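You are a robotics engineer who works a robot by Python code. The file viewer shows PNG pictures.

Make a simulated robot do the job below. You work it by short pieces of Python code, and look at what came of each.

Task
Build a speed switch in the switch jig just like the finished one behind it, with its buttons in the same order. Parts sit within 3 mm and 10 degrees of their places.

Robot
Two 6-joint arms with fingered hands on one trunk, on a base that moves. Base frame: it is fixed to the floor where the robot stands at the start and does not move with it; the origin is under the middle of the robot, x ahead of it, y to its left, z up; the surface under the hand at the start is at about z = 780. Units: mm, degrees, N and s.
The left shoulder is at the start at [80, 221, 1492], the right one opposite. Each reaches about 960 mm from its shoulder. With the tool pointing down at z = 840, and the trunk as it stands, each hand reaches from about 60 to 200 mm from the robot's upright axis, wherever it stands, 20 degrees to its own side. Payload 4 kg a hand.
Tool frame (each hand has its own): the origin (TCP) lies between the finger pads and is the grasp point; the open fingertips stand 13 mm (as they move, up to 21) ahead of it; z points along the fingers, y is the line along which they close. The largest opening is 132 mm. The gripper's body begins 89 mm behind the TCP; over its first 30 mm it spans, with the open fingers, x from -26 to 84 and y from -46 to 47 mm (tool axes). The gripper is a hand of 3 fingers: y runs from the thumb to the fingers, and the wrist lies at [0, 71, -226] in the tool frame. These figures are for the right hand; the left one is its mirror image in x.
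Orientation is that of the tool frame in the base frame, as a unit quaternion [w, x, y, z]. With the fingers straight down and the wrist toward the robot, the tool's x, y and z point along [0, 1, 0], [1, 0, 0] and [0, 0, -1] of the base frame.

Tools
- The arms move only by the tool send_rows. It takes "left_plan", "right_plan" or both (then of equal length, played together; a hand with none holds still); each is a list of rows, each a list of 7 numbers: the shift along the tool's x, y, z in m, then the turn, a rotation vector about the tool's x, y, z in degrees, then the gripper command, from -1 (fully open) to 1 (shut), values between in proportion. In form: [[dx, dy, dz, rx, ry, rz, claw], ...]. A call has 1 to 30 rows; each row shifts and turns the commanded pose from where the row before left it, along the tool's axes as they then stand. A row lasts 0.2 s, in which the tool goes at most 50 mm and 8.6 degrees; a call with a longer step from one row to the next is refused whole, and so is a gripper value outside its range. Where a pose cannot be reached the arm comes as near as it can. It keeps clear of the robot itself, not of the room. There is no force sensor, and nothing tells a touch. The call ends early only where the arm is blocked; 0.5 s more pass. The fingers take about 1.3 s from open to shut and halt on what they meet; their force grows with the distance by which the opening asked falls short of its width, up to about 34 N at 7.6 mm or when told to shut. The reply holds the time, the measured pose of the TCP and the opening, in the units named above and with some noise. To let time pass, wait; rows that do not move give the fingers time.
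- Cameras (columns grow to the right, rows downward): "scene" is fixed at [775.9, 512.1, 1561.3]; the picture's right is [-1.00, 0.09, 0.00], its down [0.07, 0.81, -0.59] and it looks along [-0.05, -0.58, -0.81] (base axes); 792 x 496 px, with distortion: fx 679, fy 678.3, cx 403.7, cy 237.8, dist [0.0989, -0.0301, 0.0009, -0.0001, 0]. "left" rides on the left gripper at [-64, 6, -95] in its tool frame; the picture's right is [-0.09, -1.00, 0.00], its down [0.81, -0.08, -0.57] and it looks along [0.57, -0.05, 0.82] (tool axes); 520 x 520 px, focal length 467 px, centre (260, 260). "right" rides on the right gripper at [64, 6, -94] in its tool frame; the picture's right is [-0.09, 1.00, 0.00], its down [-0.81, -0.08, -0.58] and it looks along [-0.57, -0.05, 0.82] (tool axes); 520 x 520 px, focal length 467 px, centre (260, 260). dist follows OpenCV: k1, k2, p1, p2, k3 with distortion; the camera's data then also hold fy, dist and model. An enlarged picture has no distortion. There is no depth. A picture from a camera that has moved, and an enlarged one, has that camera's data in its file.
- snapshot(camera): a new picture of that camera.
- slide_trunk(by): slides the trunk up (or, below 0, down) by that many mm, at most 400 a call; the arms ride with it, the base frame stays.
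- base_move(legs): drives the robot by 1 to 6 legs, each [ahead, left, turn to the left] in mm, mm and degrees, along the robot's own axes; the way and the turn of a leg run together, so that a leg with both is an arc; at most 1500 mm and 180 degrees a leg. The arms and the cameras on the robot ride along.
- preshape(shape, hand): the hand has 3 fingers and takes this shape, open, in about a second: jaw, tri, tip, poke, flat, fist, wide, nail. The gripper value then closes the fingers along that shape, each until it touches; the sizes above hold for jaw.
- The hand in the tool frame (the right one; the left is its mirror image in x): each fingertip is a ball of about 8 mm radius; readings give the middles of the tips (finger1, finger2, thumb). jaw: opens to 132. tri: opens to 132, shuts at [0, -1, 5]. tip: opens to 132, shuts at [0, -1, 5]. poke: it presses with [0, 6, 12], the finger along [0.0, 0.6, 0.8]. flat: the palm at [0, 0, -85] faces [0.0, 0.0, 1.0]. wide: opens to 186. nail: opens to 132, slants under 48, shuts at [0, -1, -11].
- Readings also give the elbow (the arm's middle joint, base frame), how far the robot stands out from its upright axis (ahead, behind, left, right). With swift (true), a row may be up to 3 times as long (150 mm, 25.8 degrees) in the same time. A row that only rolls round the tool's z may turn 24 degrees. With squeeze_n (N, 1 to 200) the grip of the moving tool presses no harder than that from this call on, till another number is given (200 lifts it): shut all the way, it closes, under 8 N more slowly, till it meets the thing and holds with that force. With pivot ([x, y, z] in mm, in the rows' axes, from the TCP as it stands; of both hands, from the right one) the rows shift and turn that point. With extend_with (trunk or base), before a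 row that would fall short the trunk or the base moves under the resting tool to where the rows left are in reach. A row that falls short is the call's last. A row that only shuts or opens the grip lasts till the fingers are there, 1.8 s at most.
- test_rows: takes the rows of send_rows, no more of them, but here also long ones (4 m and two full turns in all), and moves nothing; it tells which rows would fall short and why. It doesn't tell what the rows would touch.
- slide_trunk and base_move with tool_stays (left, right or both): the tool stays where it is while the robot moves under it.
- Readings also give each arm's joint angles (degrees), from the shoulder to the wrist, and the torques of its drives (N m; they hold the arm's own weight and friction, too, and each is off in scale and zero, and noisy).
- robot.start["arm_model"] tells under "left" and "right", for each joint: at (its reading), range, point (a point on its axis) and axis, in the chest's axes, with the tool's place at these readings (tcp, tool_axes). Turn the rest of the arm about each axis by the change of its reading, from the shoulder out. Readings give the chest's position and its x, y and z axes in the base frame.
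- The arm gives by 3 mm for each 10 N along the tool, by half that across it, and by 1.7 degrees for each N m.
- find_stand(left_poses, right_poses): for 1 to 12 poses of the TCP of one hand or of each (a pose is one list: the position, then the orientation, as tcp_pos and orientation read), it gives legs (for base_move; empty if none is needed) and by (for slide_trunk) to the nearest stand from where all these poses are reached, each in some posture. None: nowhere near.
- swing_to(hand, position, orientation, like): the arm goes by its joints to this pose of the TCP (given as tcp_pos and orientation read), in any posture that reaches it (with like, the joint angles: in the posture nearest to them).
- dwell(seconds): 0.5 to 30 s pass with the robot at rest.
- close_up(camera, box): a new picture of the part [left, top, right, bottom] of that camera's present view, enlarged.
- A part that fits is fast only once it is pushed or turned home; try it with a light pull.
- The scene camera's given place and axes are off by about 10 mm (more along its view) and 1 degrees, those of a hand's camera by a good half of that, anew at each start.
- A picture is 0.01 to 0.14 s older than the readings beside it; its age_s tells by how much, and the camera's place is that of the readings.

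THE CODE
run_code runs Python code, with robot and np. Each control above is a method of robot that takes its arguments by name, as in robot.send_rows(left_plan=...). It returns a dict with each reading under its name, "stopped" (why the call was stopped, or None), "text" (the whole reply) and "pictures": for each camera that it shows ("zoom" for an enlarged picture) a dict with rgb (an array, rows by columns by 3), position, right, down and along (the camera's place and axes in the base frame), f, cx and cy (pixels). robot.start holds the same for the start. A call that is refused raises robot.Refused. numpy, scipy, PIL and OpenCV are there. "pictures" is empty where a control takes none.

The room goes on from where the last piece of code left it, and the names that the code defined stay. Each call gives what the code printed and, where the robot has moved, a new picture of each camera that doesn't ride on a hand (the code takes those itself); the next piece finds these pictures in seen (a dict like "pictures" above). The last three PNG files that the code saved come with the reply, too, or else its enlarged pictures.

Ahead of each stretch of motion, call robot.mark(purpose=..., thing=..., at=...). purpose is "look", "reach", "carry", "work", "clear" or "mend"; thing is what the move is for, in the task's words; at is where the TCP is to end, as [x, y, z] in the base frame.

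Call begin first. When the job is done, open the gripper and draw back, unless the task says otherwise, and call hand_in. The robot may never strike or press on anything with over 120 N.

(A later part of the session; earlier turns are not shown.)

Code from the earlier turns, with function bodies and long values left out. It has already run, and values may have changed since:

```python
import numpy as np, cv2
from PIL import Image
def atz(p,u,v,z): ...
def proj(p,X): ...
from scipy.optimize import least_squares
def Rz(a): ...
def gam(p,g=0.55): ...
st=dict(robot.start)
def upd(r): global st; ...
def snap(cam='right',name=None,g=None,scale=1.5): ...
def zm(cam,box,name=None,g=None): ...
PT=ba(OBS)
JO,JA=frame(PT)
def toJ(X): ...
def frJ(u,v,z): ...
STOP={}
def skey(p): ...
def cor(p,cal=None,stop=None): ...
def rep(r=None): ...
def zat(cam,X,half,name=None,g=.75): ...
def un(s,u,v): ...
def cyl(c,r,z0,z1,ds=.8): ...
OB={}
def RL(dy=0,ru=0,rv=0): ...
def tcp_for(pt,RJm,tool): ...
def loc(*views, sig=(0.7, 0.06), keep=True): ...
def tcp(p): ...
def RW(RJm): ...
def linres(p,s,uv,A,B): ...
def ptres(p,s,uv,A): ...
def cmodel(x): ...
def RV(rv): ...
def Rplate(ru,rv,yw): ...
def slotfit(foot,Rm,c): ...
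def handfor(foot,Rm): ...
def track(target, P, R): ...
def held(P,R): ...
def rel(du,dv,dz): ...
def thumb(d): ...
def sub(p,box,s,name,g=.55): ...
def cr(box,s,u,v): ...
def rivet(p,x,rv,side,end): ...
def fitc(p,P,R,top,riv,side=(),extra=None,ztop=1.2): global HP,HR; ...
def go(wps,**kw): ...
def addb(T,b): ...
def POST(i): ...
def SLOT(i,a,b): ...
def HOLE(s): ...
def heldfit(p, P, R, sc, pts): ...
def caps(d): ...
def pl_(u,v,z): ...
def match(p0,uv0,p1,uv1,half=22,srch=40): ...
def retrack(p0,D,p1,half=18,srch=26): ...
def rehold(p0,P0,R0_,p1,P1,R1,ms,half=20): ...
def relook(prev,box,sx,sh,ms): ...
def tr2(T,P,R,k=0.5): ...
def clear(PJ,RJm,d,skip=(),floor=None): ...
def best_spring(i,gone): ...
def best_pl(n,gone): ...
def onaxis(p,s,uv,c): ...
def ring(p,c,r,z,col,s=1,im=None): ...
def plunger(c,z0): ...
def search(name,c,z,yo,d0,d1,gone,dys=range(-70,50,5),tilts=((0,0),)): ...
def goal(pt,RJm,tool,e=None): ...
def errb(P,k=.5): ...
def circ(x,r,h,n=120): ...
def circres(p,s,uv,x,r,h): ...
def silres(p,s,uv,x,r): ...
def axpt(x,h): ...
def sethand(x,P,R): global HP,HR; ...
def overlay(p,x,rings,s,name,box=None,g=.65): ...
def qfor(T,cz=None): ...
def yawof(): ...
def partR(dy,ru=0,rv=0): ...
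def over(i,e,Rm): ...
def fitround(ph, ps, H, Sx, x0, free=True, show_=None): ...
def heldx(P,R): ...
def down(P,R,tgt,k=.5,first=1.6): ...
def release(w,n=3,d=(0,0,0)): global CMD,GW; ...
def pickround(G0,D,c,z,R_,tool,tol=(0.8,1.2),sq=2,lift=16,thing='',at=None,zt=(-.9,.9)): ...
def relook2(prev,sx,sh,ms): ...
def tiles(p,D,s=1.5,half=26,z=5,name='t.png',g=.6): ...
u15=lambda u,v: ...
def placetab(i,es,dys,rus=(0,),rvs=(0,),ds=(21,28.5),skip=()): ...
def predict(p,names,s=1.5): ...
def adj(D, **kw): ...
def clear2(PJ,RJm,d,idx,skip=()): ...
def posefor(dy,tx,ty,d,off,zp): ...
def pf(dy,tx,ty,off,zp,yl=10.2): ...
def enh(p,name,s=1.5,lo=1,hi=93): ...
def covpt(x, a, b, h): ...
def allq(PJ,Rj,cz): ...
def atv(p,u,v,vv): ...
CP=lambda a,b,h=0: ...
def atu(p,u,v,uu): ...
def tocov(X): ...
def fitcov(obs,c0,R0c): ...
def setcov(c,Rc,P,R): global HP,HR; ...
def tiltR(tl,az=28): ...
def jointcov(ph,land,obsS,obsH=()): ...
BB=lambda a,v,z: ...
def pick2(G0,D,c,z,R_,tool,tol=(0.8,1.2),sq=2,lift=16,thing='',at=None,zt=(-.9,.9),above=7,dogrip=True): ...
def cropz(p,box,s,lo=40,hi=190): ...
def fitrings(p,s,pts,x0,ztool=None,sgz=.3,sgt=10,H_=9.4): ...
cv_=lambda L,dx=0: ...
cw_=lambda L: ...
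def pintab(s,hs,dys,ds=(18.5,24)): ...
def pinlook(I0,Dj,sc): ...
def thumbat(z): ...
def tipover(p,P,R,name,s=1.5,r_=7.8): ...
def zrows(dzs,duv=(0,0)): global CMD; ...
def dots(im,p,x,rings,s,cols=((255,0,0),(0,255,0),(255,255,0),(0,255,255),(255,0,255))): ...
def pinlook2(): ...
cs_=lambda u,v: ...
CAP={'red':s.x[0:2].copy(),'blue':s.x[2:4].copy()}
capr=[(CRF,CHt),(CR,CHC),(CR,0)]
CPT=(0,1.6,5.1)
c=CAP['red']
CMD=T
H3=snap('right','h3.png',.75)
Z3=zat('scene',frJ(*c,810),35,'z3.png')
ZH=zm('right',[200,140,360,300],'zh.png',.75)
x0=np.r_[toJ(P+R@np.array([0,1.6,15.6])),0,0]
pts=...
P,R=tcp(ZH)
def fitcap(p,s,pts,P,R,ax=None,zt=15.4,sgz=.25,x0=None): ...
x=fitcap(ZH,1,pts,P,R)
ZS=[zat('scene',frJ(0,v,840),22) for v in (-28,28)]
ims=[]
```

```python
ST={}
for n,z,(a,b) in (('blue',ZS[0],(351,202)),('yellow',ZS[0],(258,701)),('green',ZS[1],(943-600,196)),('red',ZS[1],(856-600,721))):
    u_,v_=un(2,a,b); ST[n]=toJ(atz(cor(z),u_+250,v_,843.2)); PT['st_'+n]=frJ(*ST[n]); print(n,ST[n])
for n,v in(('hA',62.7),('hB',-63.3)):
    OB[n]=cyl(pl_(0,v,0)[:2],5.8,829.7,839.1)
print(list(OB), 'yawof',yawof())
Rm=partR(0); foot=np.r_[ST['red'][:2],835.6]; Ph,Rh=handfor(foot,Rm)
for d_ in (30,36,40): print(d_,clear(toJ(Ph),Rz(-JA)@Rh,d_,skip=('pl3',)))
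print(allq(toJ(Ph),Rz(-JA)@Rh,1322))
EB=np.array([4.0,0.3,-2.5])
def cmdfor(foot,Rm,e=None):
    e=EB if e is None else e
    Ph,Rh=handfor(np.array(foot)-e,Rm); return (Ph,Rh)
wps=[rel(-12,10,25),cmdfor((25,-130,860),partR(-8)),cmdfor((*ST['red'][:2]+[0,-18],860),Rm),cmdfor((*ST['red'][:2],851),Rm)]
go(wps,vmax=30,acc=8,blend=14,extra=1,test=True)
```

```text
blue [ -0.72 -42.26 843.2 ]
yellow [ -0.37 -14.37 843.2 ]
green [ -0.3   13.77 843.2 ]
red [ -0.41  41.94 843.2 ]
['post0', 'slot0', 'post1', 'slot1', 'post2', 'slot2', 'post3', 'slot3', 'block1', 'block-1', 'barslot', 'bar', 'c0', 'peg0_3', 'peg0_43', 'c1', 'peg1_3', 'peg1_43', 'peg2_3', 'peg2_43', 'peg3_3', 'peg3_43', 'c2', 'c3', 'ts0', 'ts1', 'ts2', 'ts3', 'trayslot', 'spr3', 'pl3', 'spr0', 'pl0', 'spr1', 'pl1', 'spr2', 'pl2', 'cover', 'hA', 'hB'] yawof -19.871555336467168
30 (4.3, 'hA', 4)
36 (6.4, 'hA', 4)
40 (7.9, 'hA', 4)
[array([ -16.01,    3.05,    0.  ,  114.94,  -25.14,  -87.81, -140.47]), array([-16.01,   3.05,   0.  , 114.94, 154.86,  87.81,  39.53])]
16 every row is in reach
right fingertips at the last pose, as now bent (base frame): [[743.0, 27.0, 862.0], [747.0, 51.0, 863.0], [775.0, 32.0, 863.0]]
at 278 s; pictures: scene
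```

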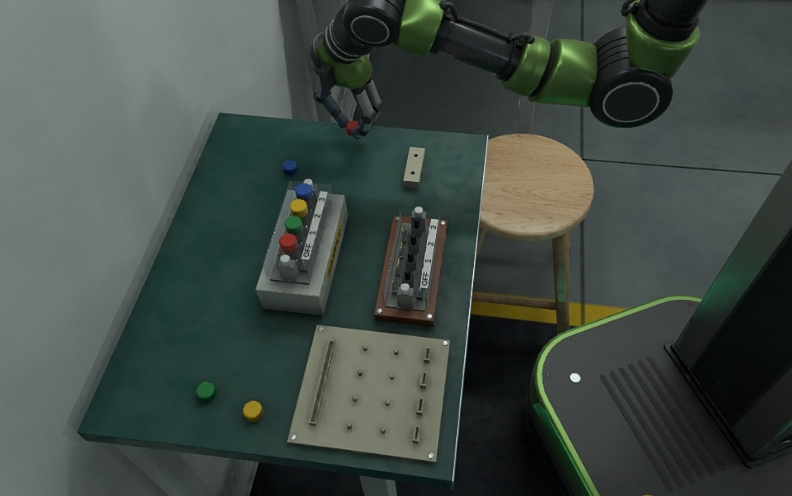

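```python
EB=np.array([3.0,0.6,-2.8])
wps=[rel(-12,10,25),cmdfor((25,-130,860),partR(-8)),cmdfor((*ST['red'][:2]+[0,-18],860),Rm),cmdfor((*ST['red'][:2],851),Rm)]
go(wps,vmax=30,acc=8,blend=14,extra=1)
A1=snap('right','h1.png',.7)
ZA=zat('scene',frJ(0,42,848),26,'z1.png',.65)
names=['st_green','st_yellow','st_blue','st_red','Jnr','Jfr','Jnl','Jfl','Knr','Kfr','g0','g1']
DA=predict(A1,names); print(DA); tiles(A1,DA,name='t.png')
```

```text
t 281.4 tcpJ [ -0.47  40.36 866.5 ] err [ 1.24  0.53 -2.74] [-0.06 -0.15  0.  ] w 13.4 tips [[11.4, 12.4, 4.8], [-11.3, 14.8, 5.3], [-0.3, -15.3, 3.4]] q [-16.5, 3.4, 0.0, 117.8, -25.4, -90.9, -141.5] chest z 1322.3
{'st_green': (np.float64(390.9), np.float64(151.5)), 'st_red': (np.float64(403.7), np.float64(286.1)), 'Jnl': (np.float64(519.4), np.float64(307.0)), 'Jfl': (np.float64(295.1), np.float64(326.8)), 'Knr': (np.float64(585.9), np.float64(368.0)), 'Kfr': (np.float64(96.4), np.float64(407.8)), 'g0': (np.float64(294.2), np.float64(451.5)), 'g1': (np.float64(408.8), np.float64(441.2))}
at 281 s; pictures: scene, h1.png, z1.png, t.png
```

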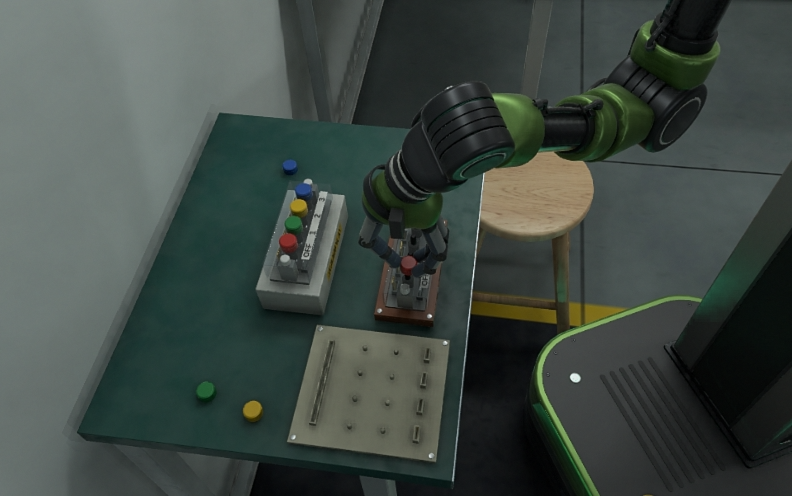

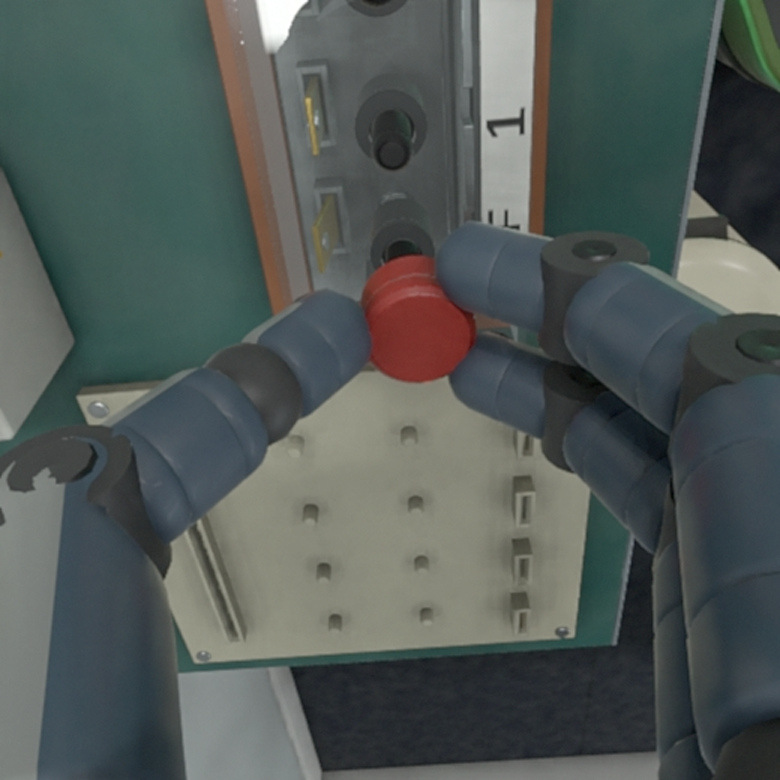

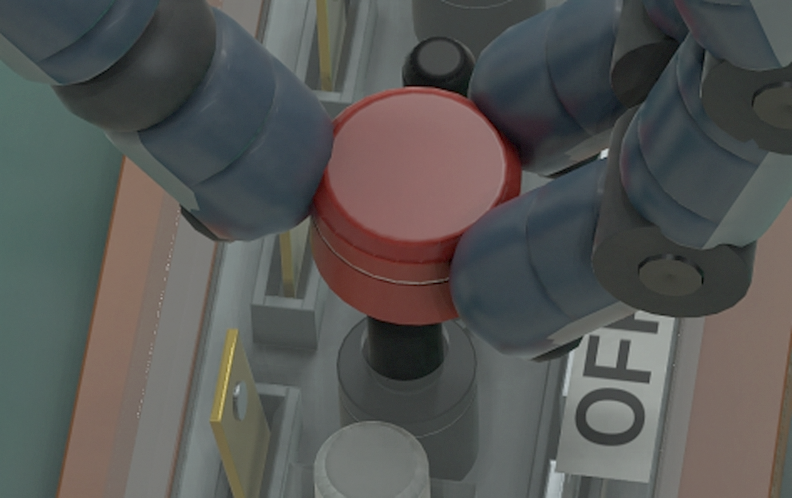

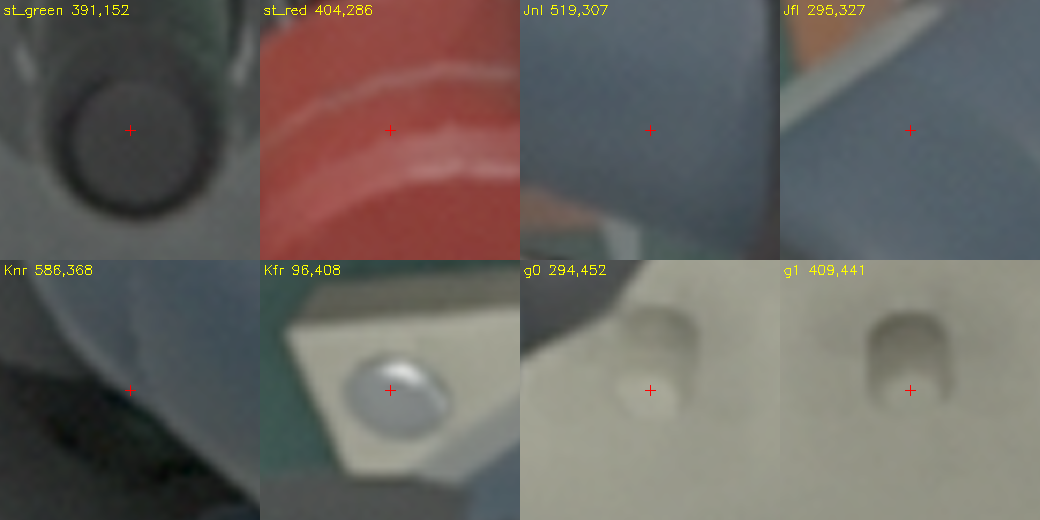

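```python
DA2=adj(DA,st_green=(133,143),Kfr=(398,399),g0=(649,394),g1=(909,394))
DB=predict(A1,['Knl','Kfl']); 
DA2['Knl']=(561.5,632.5); DA2['Kfl']=(204,656.5); print(DB)
P,R=loc((A1,1.5,DA2),keep=False,sig=(.8,.12))
print('held',heldx(P,R))
ZH=zm('right',[200,140,360,300],'zh.png',.75)
ims=gam(ZA,.65).copy(); dots(ims,ZA,heldx(P,R),capr,1); dots(ims,ZA,np.r_[ST['red'],0,0],[(3.9,-8),(3.9,-13.5)],1,cols=((0,255,255),)); Image.fromarray(ims).save('o2.png')
overlay(A1,heldx(P,R),capr,4,'o.png',box=(220,140,340,280))
```

```text
{'Knl': (np.float64(562.2), np.float64(632.9)), 'Kfl': (np.float64(203.3), np.float64(655.6))}
loc [-0.06 -0.57  0.28  0.    0.04 -0.02] res [0.2 0.9 0.5 0.3 0.7 0.4] tcpJ [ -1.12  40.99 866.15]
held [ -2.78  42.44 850.69  -0.2   -0.16]
at 281 s; pictures: zh.png, o2.png, o.png
```

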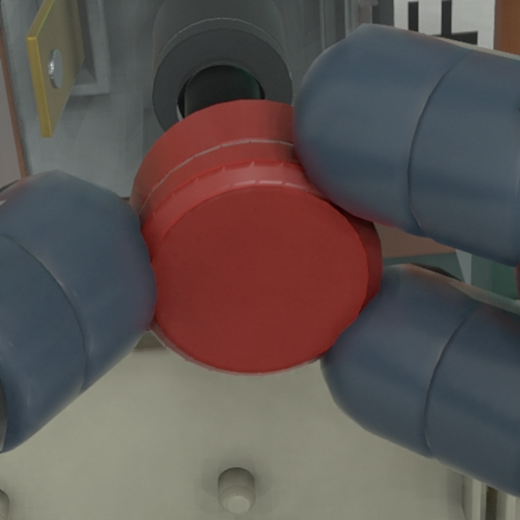

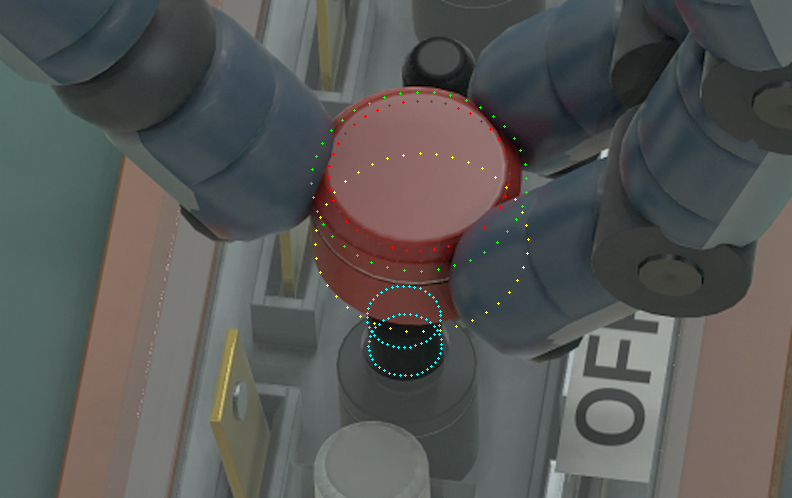

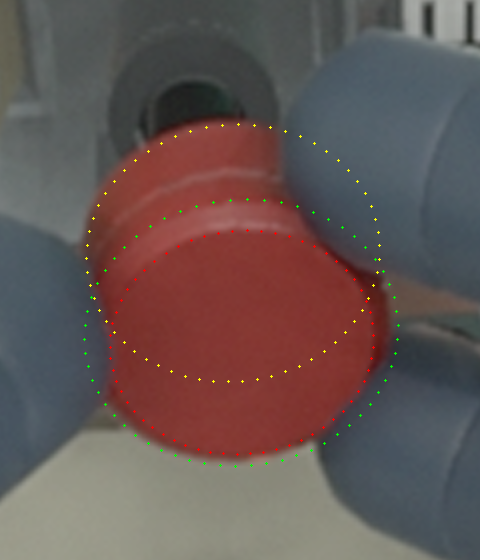

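```python
print(skey(ZH),skey(A1))
def jointcap(ph,Hp,ps,Sp,x0,sgs=.5):
    k=skey(ph); s0=STOP.get(k,np.zeros(6)).copy()
    def f(y):
        x=y[:5]; STOP[k]=s0+np.r_[y[5:8],0,0,0]
        out=[circres(ph,1,uv,x,r_,h)/.15 for (r_,h),L in Hp for uv in L]+[circres(ps,1,uv,x,r_,h)/.15 for (r_,h),L in Sp for uv in L]
        return np.r_[out,y[5:8]/(sgs*.5),(x[3:]-x0[3:])/2]
    s=least_squares(f,np.r_[x0,0,0,0],loss='soft_l1'); f(s.x); print('res',np.round(s.fun,1)); P,R=tcp(ph); sethand(s.x[:5],P,R); return s.x[:5],P,R
Hp=[(capr[0],[(258,187),(367,270),(330,206),(200,202),(160,250),(320,350),(250,368)]),(capr[1],[(382,262),(250,375),(300,367),(190,358)]),(capr[2],[(248,99),(285,102),(200,110),(160,143),(140,180)])]
Sp=[(capr[0],[(417,93),(504,167),(417,241),(329,170),(478,114),(356,116),(355,222),(460,231)]),(capr[1],[(417,87),(521,170),(313,200)]),(capr[2],[(410,324),(360,311),(325,280),(445,320)])]
x,P,R=jointcap(ZH,Hp,ZA,Sp,heldx(P,R))
ims=gam(ZA,.65).copy(); dots(ims,ZA,x,capr,1); Image.fromarray(ims).save('o2.png'); overlay(ZH,x,capr,1.5,'o.png')
print('err',Rz(-JA)@(P-CMD[0]))
```

```text
(np.float64(738.6), np.float64(-27.7), np.float64(958.2)) (np.float64(738.6), np.float64(-27.7), np.float64(958.2))
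res [-1.5 -0.  -0.4 -0.5 -1.5 -0.   0.5 -2.9 -1.2 -2.  -1.8  0.  -0.3  0.8 -0.6 -0.7  0.4 -1.  -1.1 -2.6 -0.4 -1.5 -1.5 -0.5 -1.5 -1.6 -0.6 -0.1  0.5  0.8 -0.9  1.1 -1.9
  0.5  0.2  0.5]
part [ -2.56  41.87 851.04   0.15   0.74] foot in tool [-0.92  1.44 15.3 ] axis in tool deg [-1.25  0.65]
err [ 0.96  0.74 -2.97]
at 281 s; pictures: o2.png, o.png
```

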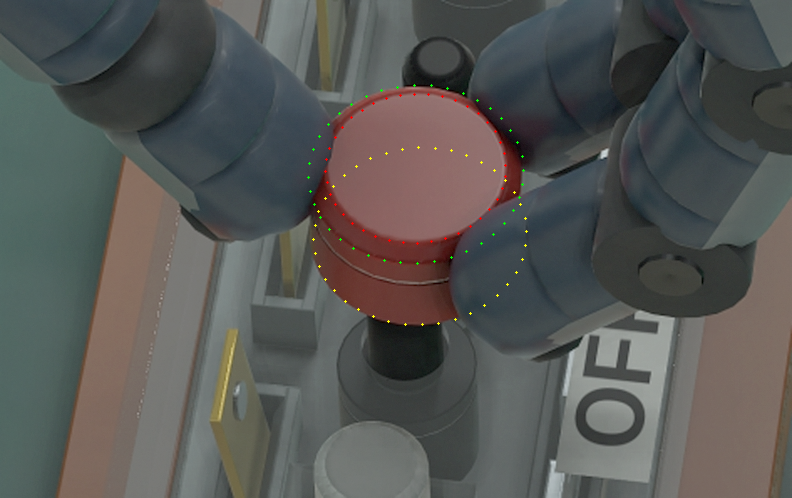

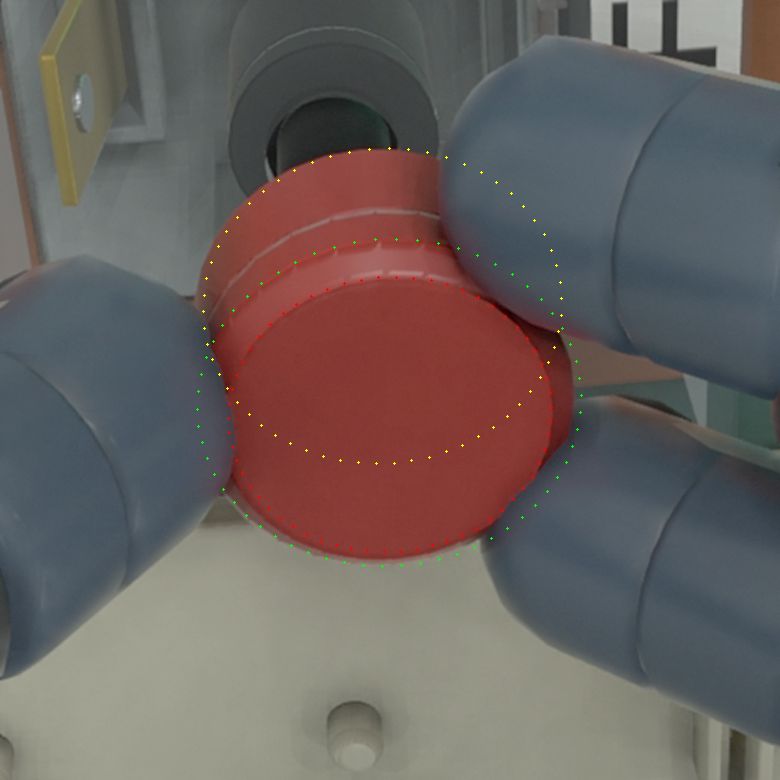

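```python
prevA=(A1,{k:v for k,v in DA2.items()},ZA,P,R)
d=np.r_[ST['red'][:2],844.6]-x[:3]; d[0]*=.85; print(d)
go([rel(d[0],d[1],-2.2),rel(*d)],vmax=2.4,acc=2,blend=0,extra=1)
def capcheck(prev,cx,ms=((0,0,12.47),),half=60):
    pa,D,ps,P0,R0_=prev
    na=snap('right'); Dn=retrack(pa,D,na,10,14); print(list(Dn)); P,R=loc((na,1,Dn),keep=False,sig=(.7,.1))
    ns=zat('scene',cx,26); f0,Ra=held(P0,R0_); f1,Rb=held(P,R); pts=[]
    for m in ms:
        m=np.array(m,float); a=proj(cor(ps),frJ(*(f0+Ra@m)))[0]; b=proj(cor(ns),frJ(*(f1+Rb@m)))[0]
        uv,c_=match(ps,a,ns,b,half+40,28); print('match',c_)
        if c_>.7: pts.append((uv,m))
    if pts: P,R=heldfit(na,P,R,ns,pts)
    ims=gam(ns,.65).copy(); dots(ims,ns,heldx(P,R),capr,1); Image.fromarray(ims).save('o2.png')
    z=zm('right',[200,120,360,280]); overlay(z,heldx(P,R),capr,1.2,'o.png')
    print('held',heldx(P,R),'err',Rz(-JA)@(P-CMD[0]))
    return (na,D,ns,P,R)
pv=capcheck(prevA,frJ(0,42,848))
```

```text
[ 1.82  0.07 -6.44]
t 282.8 tcpJ [  1.46  41.34 862.1 ] err [ 1.34  1.44 -0.71] [ 0.04 -0.22  0.16] w 13.3 tips [[12.5, 13.5, 5.2], [-11.3, 14.8, 5.3], [-0.3, -15.3, 3.4]] q [-16.2, 3.5, 0.0, 116.7, -25.2, -89.8, -141.2] chest z 1322.3
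['st_green', 'g0', 'g1', 'Knl', 'Kfl']
loc [-0.13 -0.29 -0.27 -0.02  0.02  0.02] res [0.1 1.  0.4 0.1 0.3] tcpJ [  2.9   41.31 860.64]
match 0.9111299
slide [ 0.22 -0.01  0.  ] res [ 0.1 -0.   0.2 -0.   0. ] foot [  1.1   42.77 845.24]
held [  1.1   42.77 845.24   0.28   0.77] err [ 2.8   1.54 -2.34]
at 283 s; pictures: scene, o2.png, o.png
```

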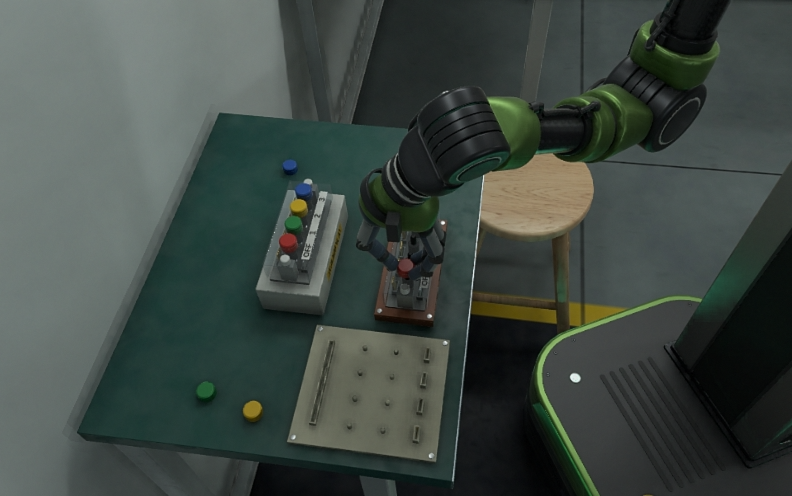

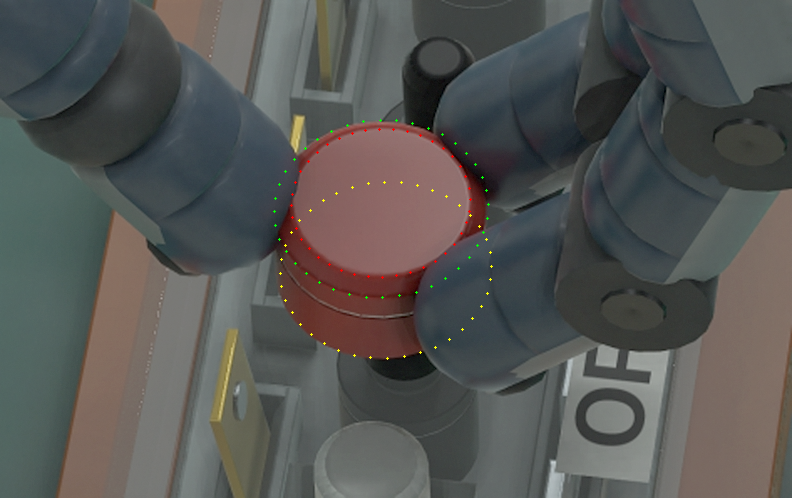

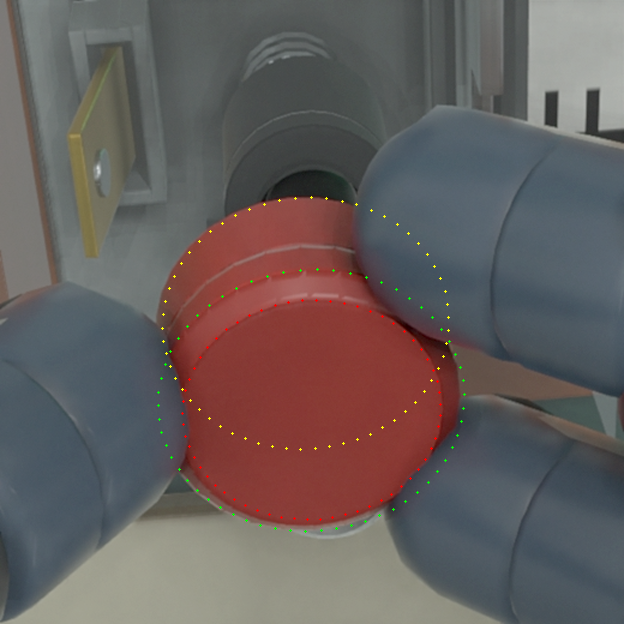

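```python
EB=np.array([0.96,0.74,-2.97]); P,R=pv[3],pv[4]
down(P,R,(*ST['red'][:2],840.0),k=.35,first=1.0)
pv=capcheck(pv,frJ(0,42,848))
```

```text
cmd [-0.87 -0.55 -5.02]
t 283.7 tcpJ [  1.01  40.62 856.7 ] err [ 1.77  1.27 -1.09] [-0.07  0.02 -0.09] w 12.9 tips [[12.3, 12.9, 5.7], [-11.3, 14.8, 5.3], [-0.3, -15.3, 3.4]] q [-16.3, 3.0, 0.0, 116.3, -25.2, -89.1, -140.8] chest z 1322.3
['st_green', 'g0', 'g1', 'Knl', 'Kfl']
loc [-0.03 -0.41 -0.09 -0.03 -0.01 -0.05] res [0.4 0.1 0.4 0.3 0.3] tcpJ [  1.68  41.21 855.39]
match 0.9367866
slide [-0.02  0.02 -0.  ] res [-0.1 -0.  -0.   0.1 -0. ] foot [ -0.15  42.54 840.18]
held [ -0.15  42.54 840.18   0.34   0.76] err [ 2.42  1.84 -2.38]
at 284 s; pictures: scene, o2.png, o.png
```

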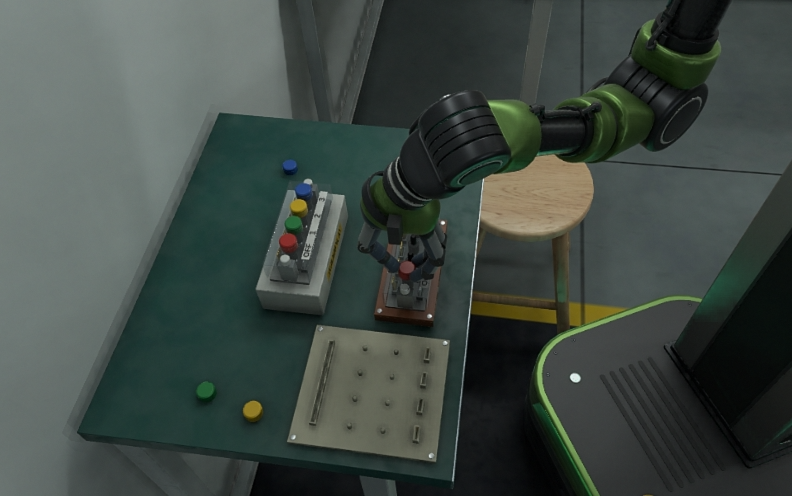

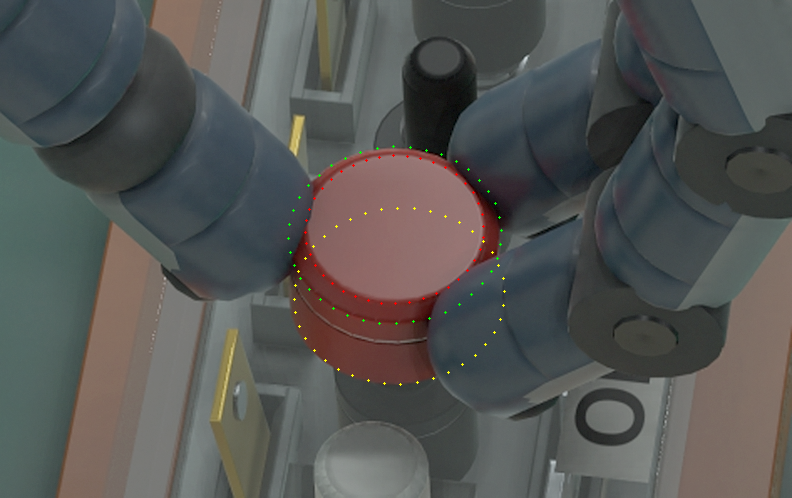

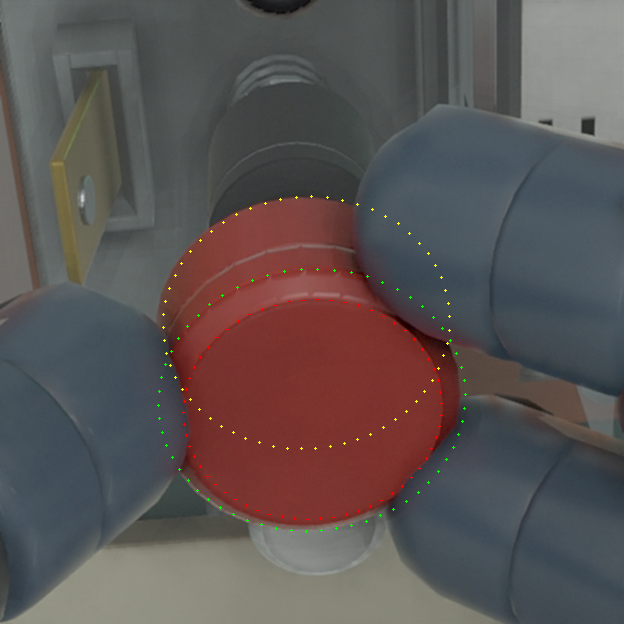

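```python
P,R=pv[3],pv[4]
zrows([-1.5,-1.5,-1.2,-.8,0],duv=(-.15,-.4))
pv=capcheck(pv,frJ(0,42,848))
Zp=zat('scene',frJ(0,42,825),26,'zp.png',.6)
```

```text
t 284.8 tcpJ [  0.79  40.26 851.6 ] err [ 1.7   1.3  -1.19] [-0.07  0.02 -0.09] w 12.9 tips [[12.3, 12.9, 5.7], [-11.3, 14.8, 5.3], [-0.3, -15.3, 3.4]] q [-16.2, 2.6, 0.0, 115.9, -25.2, -88.4, -140.6] chest z 1322.3
['st_green', 'Kfr', 'g0', 'g1', 'Knl', 'Kfl']
loc [ 0.   -0.09 -0.01 -0.07 -0.03  0.01] res [ 0.3 14.3  1.4  0.3  0.2  0.4] tcpJ [  1.61  40.07 850.87]
match 0.9733011
slide [ 0.28  0.06 -0.01] res [-0.3 -0.1  0.3  0.3 -0. ] foot [ -0.24  41.57 835.42]
held [ -0.24  41.57 835.42   0.33   0.71] err [ 2.47  1.28 -2.14]
at 285 s; pictures: scene, o2.png, o.png, zp.png
```

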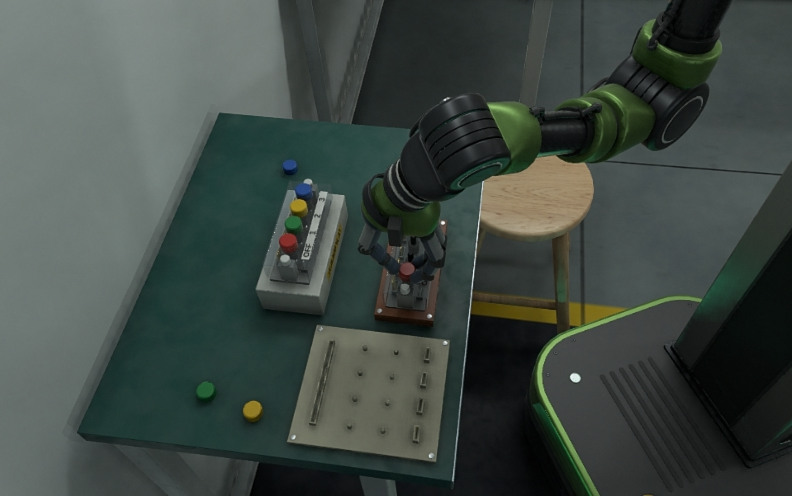

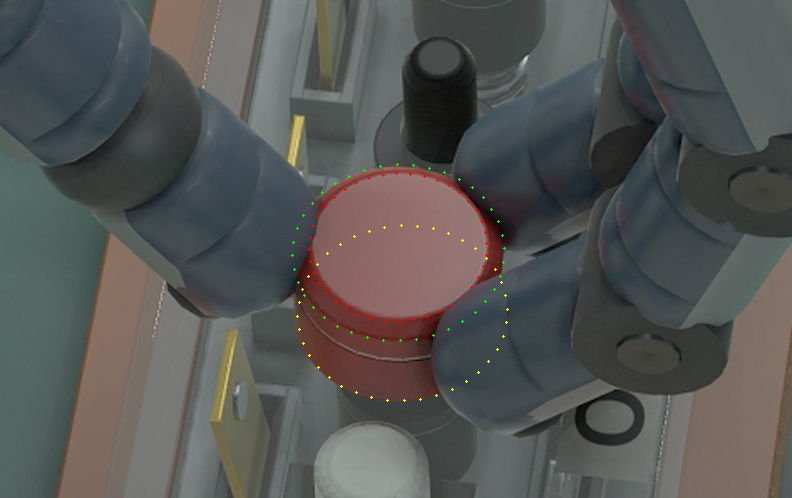

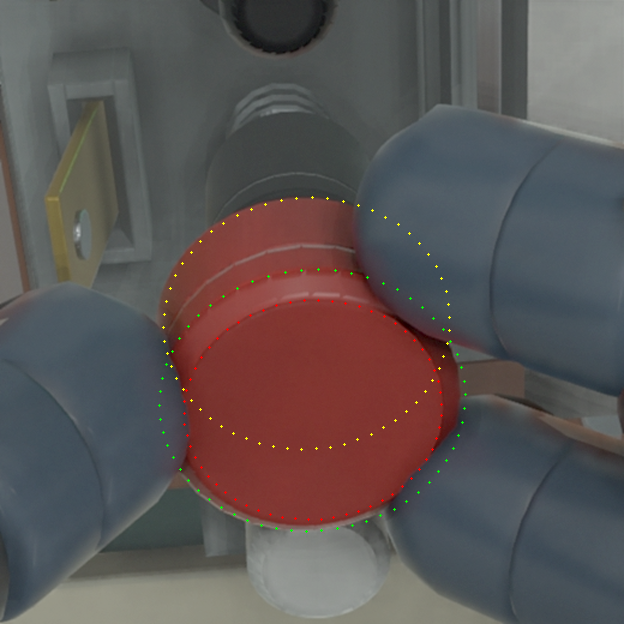

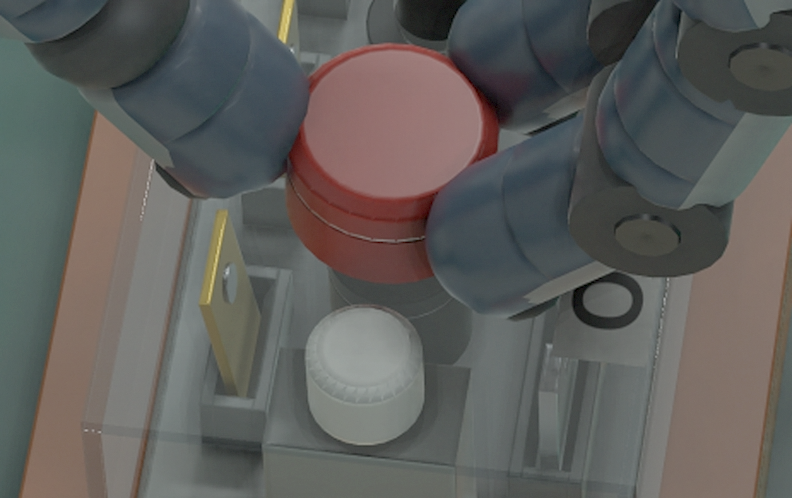

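```python
Zq0=zat('scene',frJ(0,42,818),14)
zrows([-.8,-.7,0])
Zq1=zat('scene',frJ(0,42,818),14)
pv=capcheck(pv,frJ(0,42,848))
Image.fromarray(np.hstack([cropz(Zq0,(200,0,650,420),2,20,130),cropz(Zq1,(200,0,650,420),2,20,130)])).save('zp.png')
```

```text
t 285.5 tcpJ [  1.31  40.69 851.7 ] err [2.21 1.74 0.41] [ 0.02 -0.06  0.  ] w 13.0 tips [[12.3, 12.9, 5.7], [-11.3, 14.8, 5.3], [-0.3, -15.3, 3.4]] q [-16.1, 2.6, 0.0, 115.8, -25.1, -88.2, -140.5] chest z 1322.4
['st_green', 'Kfr', 'g0', 'g1', 'Knl', 'Kfl']
loc [-0.2  -0.24  0.42  0.03 -0.05  0.04] res [0.5 1.5 0.2 0.5 0.2 0.4] tcpJ [  1.93  40.23 850.01]
match 0.9896939
slide [-0.34  0.11 -0.03] res [-0.6  0.  -0.3  0.6 -0.1] foot [ -0.01  41.36 835.05]
held [ -0.01  41.36 835.05   0.35   0.75] err [ 2.71  1.07 -1.01]
at 286 s; pictures: scene, o2.png, o.png, zp.png
```

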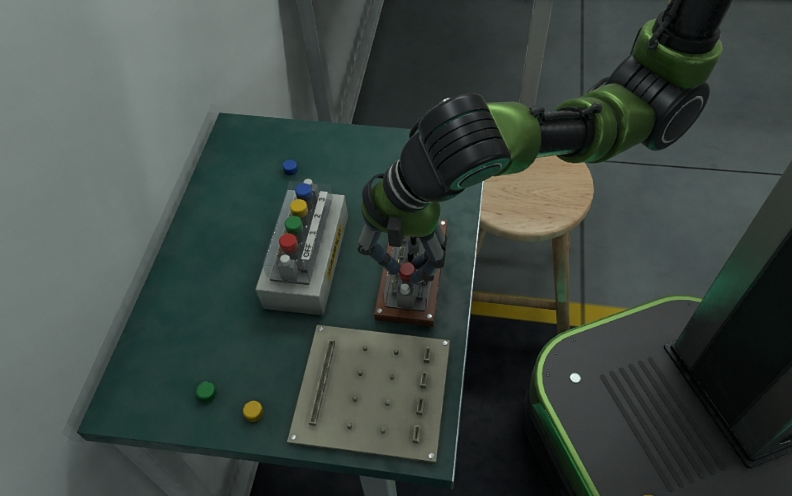

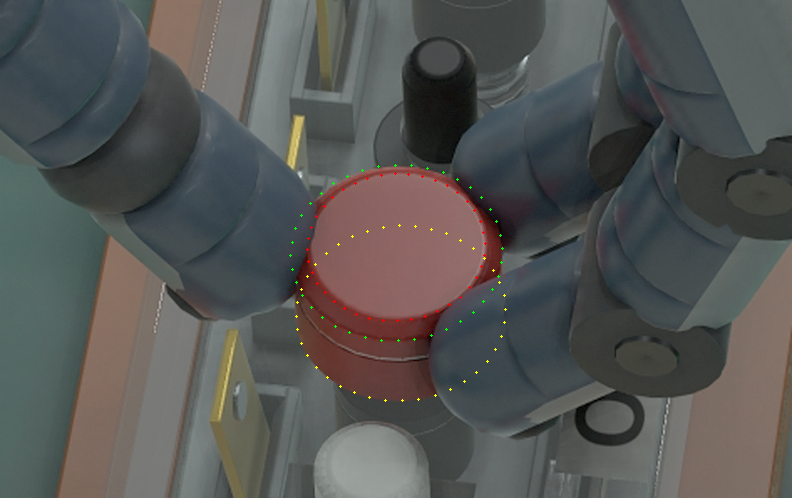

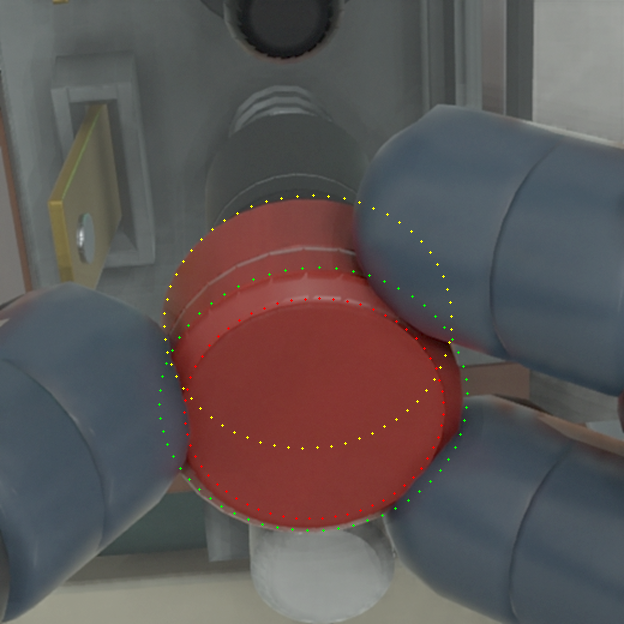

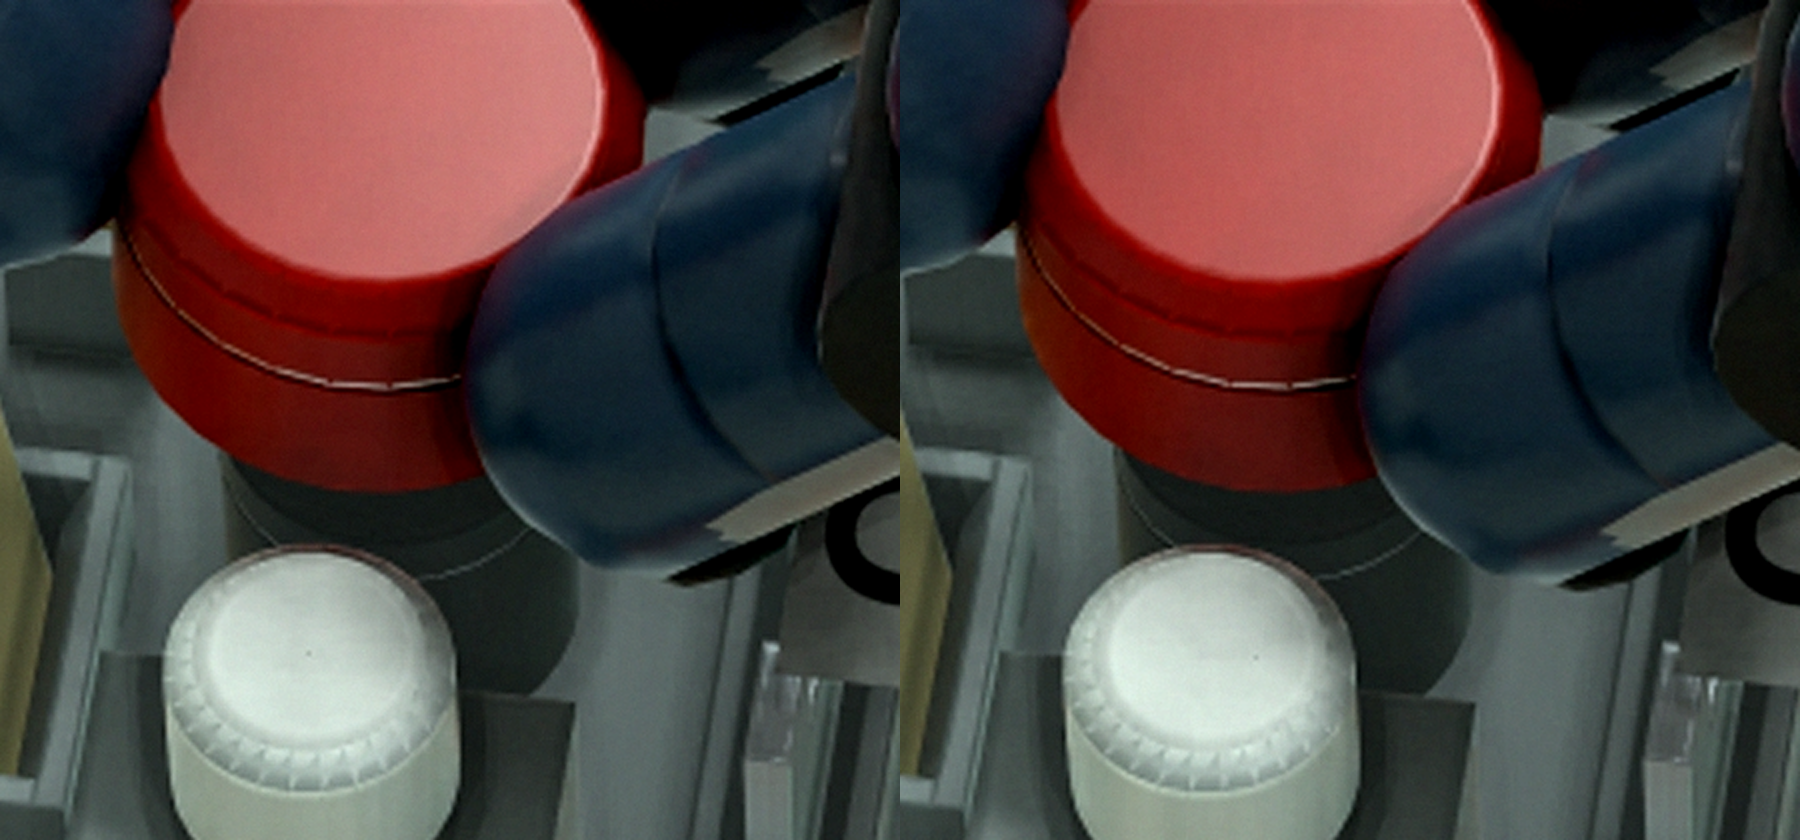

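```python
ims=[]; ZC={}
for n in ('green','yellow'):
    z=zat('scene',PT[n]-[0,0,4],22); ZC[n]=z
    im=gam(z,.7).copy(); dots(im,z,np.r_[toJ(PT[n])[:2],779.7,0,0],capr,1); ims.append(im[:,150:650])
Image.fromarray(np.hstack(ims)).save('o.png')
for n in ('green','yellow'):
    cc=toJ(PT[n])[:2]
    for cz in (1322,1295):
        for dy in (0,10,20,30,40):
            Rj=RL(dy)@RV([-2.3,0,0]); q=allq(tcp_for([*cc,790.3],Rj,CPT),Rj,cz)
            print(n,cz,dy,[np.round(a) for a in q if abs(a[4])<95])
print([ (j['range']) for j in robot.start['arm_model']['right']['joints']] if 'joints' in robot.start['arm_model']['right'] else robot.start['arm_model']['right'].keys())
```

```text
green 1322 0 []
green 1322 10 []
green 1322 20 []
green 1322 30 [array([ -10.,   56.,    0.,   20.,   -9.,  -38., -166.]), array([ -10.,   63.,    0.,    4.,  -11.,  -30., -163.])]
green 1322 40 []
green 1295 0 [array([ -13.,   61.,    0.,   14.,  -32.,  -50., -123.]), array([ -13.,   63.,    0.,   10.,  -33.,  -48., -121.])]
green 1295 10 [array([ -12.,   55.,    0.,   27.,  -24.,  -50., -139.])]
green 1295 20 [array([ -11.,   52.,    0.,   31.,  -16.,  -49., -153.])]
green 1295 30 [array([ -10.,   51.,    0.,   33.,   -8.,  -47., -168.])]
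green 1295 40 []
yellow 1322 0 [array([ -18.,   46.,    0.,   39.,  -31.,  -61., -124.])]
yellow 1322 10 [array([ -17.,   44.,    0.,   43.,  -25.,  -57., -136.])]
yellow 1322 20 [array([ -16.,   42.,    0.,   46.,  -19.,  -54., -149.])]
yellow 1322 30 [array([ -15.,   41.,    0.,   48.,  -11.,  -52., -162.])]
yellow 1322 40 []
yellow 1295 0 [array([ -18.,   45.,    0.,   46.,  -29.,  -66., -127.])]
yellow 1295 10 [array([ -17.,   43.,    0.,   49.,  -24.,  -62., -139.])]
yellow 1295 20 [array([ -16.,   42.,    0.,   52.,  -18.,  -59., -151.])]
yellow 1295 30 [array([ -15.,   41.,    0.,   53.,  -10.,  -57., -163.])]
yellow 1295 40 []
dict_keys(['at', 'range', 'point', 'axis', 'slides', 'tcp', 'tool_axes'])
at 286 s; pictures: o.png
```

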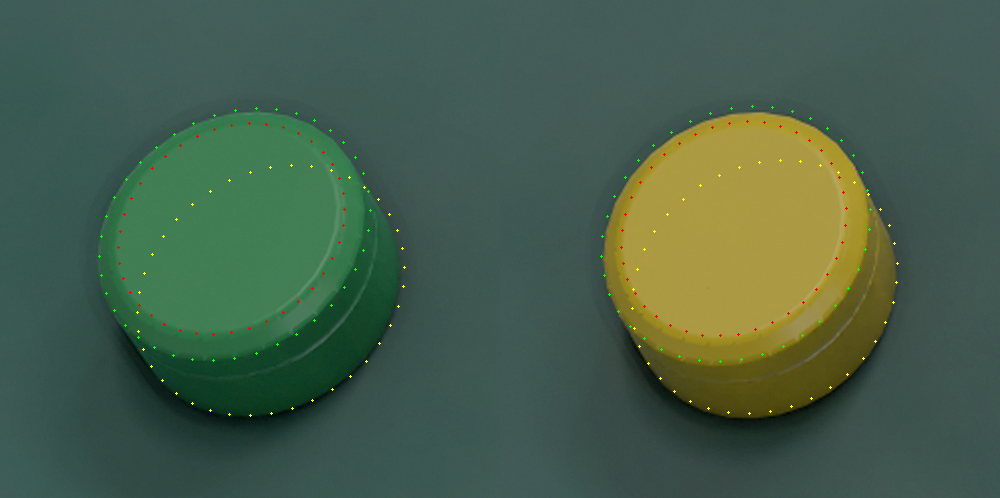

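```python
print(robot.start['arm_model']['right']['range'])
CAP['green']=np.array([226.35,209.9]); CAP['yellow']=np.array([162.8,226.9])
for n in('green','yellow'): PT[n]=frJ(*CAP[n],792.2)
for cz in (1322,1305,1295):
    for lab,pt,dy in (('hovg',(0,14,862),10),('hovy',(0,-14,862),10),('hovb',(0,-42,862),10),('trav',(20,120,880),12),('trav2',(20,-130,875),0),('blue',(215,-164,790),-10),('blue',(215,-164,790),0),('green',(*CAP['green'],790),18)):
        Rj=RL(dy)@RV([-2.3,0,0]); q=allq(tcp_for(pt,Rj,CPT),Rj,cz)
        print(cz,lab,dy,[np.round(a) for a in q if abs(a[4])<95])
print(st['left_tcp_pos'] if 'left_tcp_pos' in st else [k for k in st])
```

```text
[[-107.0, 107.0], [-66.0, 124.0], [0.0, 0.0], [2.0, 147.0], [-164.0, 164.0], [-115.0, 115.0], [-172.0, 172.0]]
1322 hovg 10 [array([ -12.,    2.,    0.,  120.,  -18.,  -88., -154.])]
1322 hovy 10 [array([  -8.,   -1.,    0.,  122.,  -16.,  -87., -157.])]
1322 hovb 10 [array([  -5.,   -3.,    0.,  125.,  -14.,  -86., -160.])]
1322 trav 12 [array([ -20.,   15.,    0.,  105.,  -22.,  -89., -149.])]
1322 trav2 0 [array([   9.,   -5.,    0.,  129.,  -12.,  -88., -164.])]
1322 blue -10 [array([  20.,   18.,    0.,   85.,  -13.,  -68., -160.])]
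1322 blue 0 [array([  21.,   18.,    0.,   86.,   -5.,  -66., -171.])]
1322 green 18 []
1305 hovg 10 [array([ -12.,    3.,    0.,  121.,  -18.,  -90., -155.])]
1305 hovy 10 [array([  -8.,    0.,    0.,  124.,  -16.,  -90., -158.])]
1305 hovb 10 [array([  -5.,   -2.,    0.,  127.,  -14.,  -89., -161.])]
1305 trav 12 [array([ -20.,   16.,    0.,  107.,  -22.,  -91., -150.])]
1305 trav2 0 [array([   9.,   -3.,    0.,  131.,  -12.,  -91., -165.])]
1305 blue -10 [array([  20.,   19.,    0.,   88.,  -12.,  -70., -160.])]
1305 blue 0 [array([  21.,   18.,    0.,   88.,   -5.,  -69., -172.])]
1305 green 18 [array([ -11.,   54.,    0.,   26.,  -19.,  -46., -149.])]
1295 hovg 10 [array([ -12.,    4.,    0.,  122.,  -18.,  -92., -155.])]
1295 hovy 10 [array([  -8.,    1.,    0.,  125.,  -16.,  -92., -158.])]
1295 hovb 10 [array([  -5.,   -1.,    0.,  128.,  -14.,  -91., -161.])]
1295 trav 12 [array([ -20.,   17.,    0.,  108.,  -22.,  -93., -150.])]
1295 trav2 0 [array([   9.,   -2.,    0.,  132.,  -12.,  -93., -165.])]
1295 blue -10 [array([  20.,   19.,    0.,   89.,  -12.,  -72., -161.])]
1295 blue 0 [array([  21.,   19.,    0.,   89.,   -5.,  -70., -172.])]
1295 green 18 [array([ -11.,   53.,    0.,   30.,  -18.,  -49., -150.])]
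[490.8, 768.3, 888.3]
at 286 s; pictures: none, as the robot has not moved
```

```python
robot.mark(purpose='clear',thing='red button cap',at=[float(x) for x in frJ(0,42,876)])
release(24,n=3,d=(0,0,1.0))
Zr=zat('scene',frJ(0,42,848),26,'z1.png',.65)
```

```text
t 286.9 tcpJ [  1.72  40.69 851.3 ] err [ 2.62  1.73 -0.99] [ 0.03 -0.22 -0.  ] w 23.7 tips [[12.1, 19.4, 4.6], [-11.8, 20.0, 6.1], [0.2, -20.2, 4.0]] q [-16.1, 2.6, 0.0, 115.7, -25.2, -88.2, -140.5] chest z 1322.3
at 287 s; pictures: scene, z1.png
```

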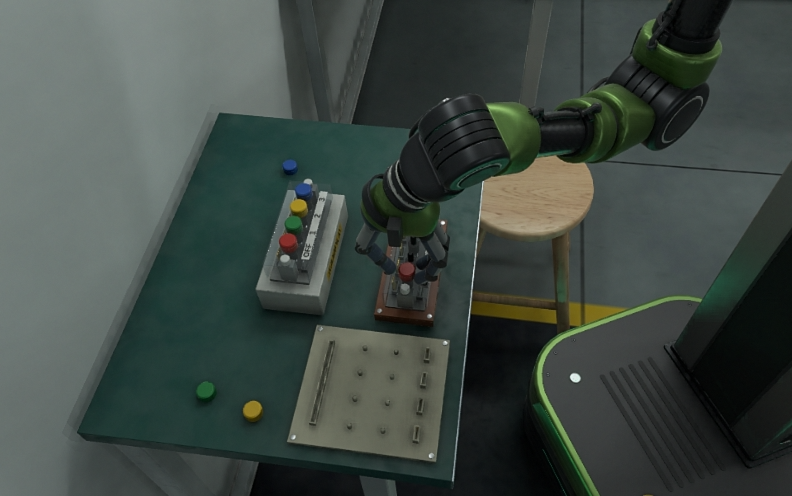

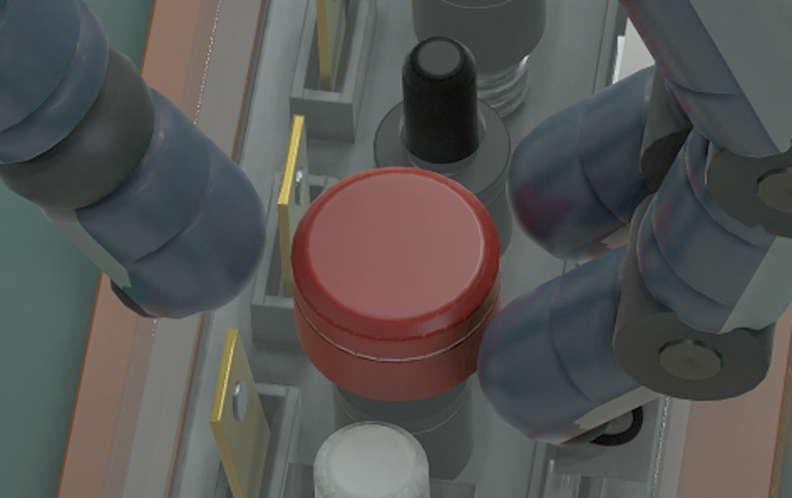

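```python
c=CAP['green']; Rk_=RL(18)@RV([-2.3,0,0]); EB=np.array([2.5,2.0,-3.0])
robot.mark(purpose='reach',thing='green button cap',at=[float(x) for x in frJ(*tcp_for([*c,790.3],Rk_,CPT))])
Rmid=RL(8)@RV([-2.3,0,0])
wps=[rel(0,0,30),goal((30,130,882),Rmid,CPT),goal((150,195,868),Rk_,CPT),goal((*c,790.3+24+27),Rk_,CPT)]
go(wps,w=26,wspan=(.2,.6),vmax=32,acc=7,blend=12,extra=0)
r=upd(robot.slide_trunk(by=-24)); CMD=(CMD[0]+[0,0,-24],CMD[1]); rep(r)
G0=snap('right','h1.png',.75)
DG=predict(G0,['green','yellow','Kfl','Kfr']); print(DG); tiles(G0,DG,1.5,half=60,z=4,name='t.png')
```

```text
t 290.4 tcpJ [227.45 209.72 849.5 ] err [1.88 1.27 0.17] [-0.15  0.26  0.25] w 25.8 tips [[12.4, 21.2, 5.7], [-12.1, 21.1, 5.7], [0.4, -22.3, 3.6]] q [-11.4, 48.8, 0.0, 43.5, -15.5, -57.7, -153.8] chest z 1322.9
t 291.6 tcpJ [226.81 208.95 825.2 ] err [ 1.25  0.5  -0.13] [-0.15  0.27  0.17] w 25.8 tips [[12.4, 21.2, 5.7], [-12.1, 21.1, 5.7], [0.4, -22.3, 3.6]] q [-11.3, 48.9, 0.0, 43.3, -15.6, -57.5, -153.7] chest z 1299.0
{'green': (np.float64(409.6), np.float64(273.7)), 'yellow': (np.float64(639.1), np.float64(383.3))}
at 292 s; pictures: scene, h1.png, t.png
```

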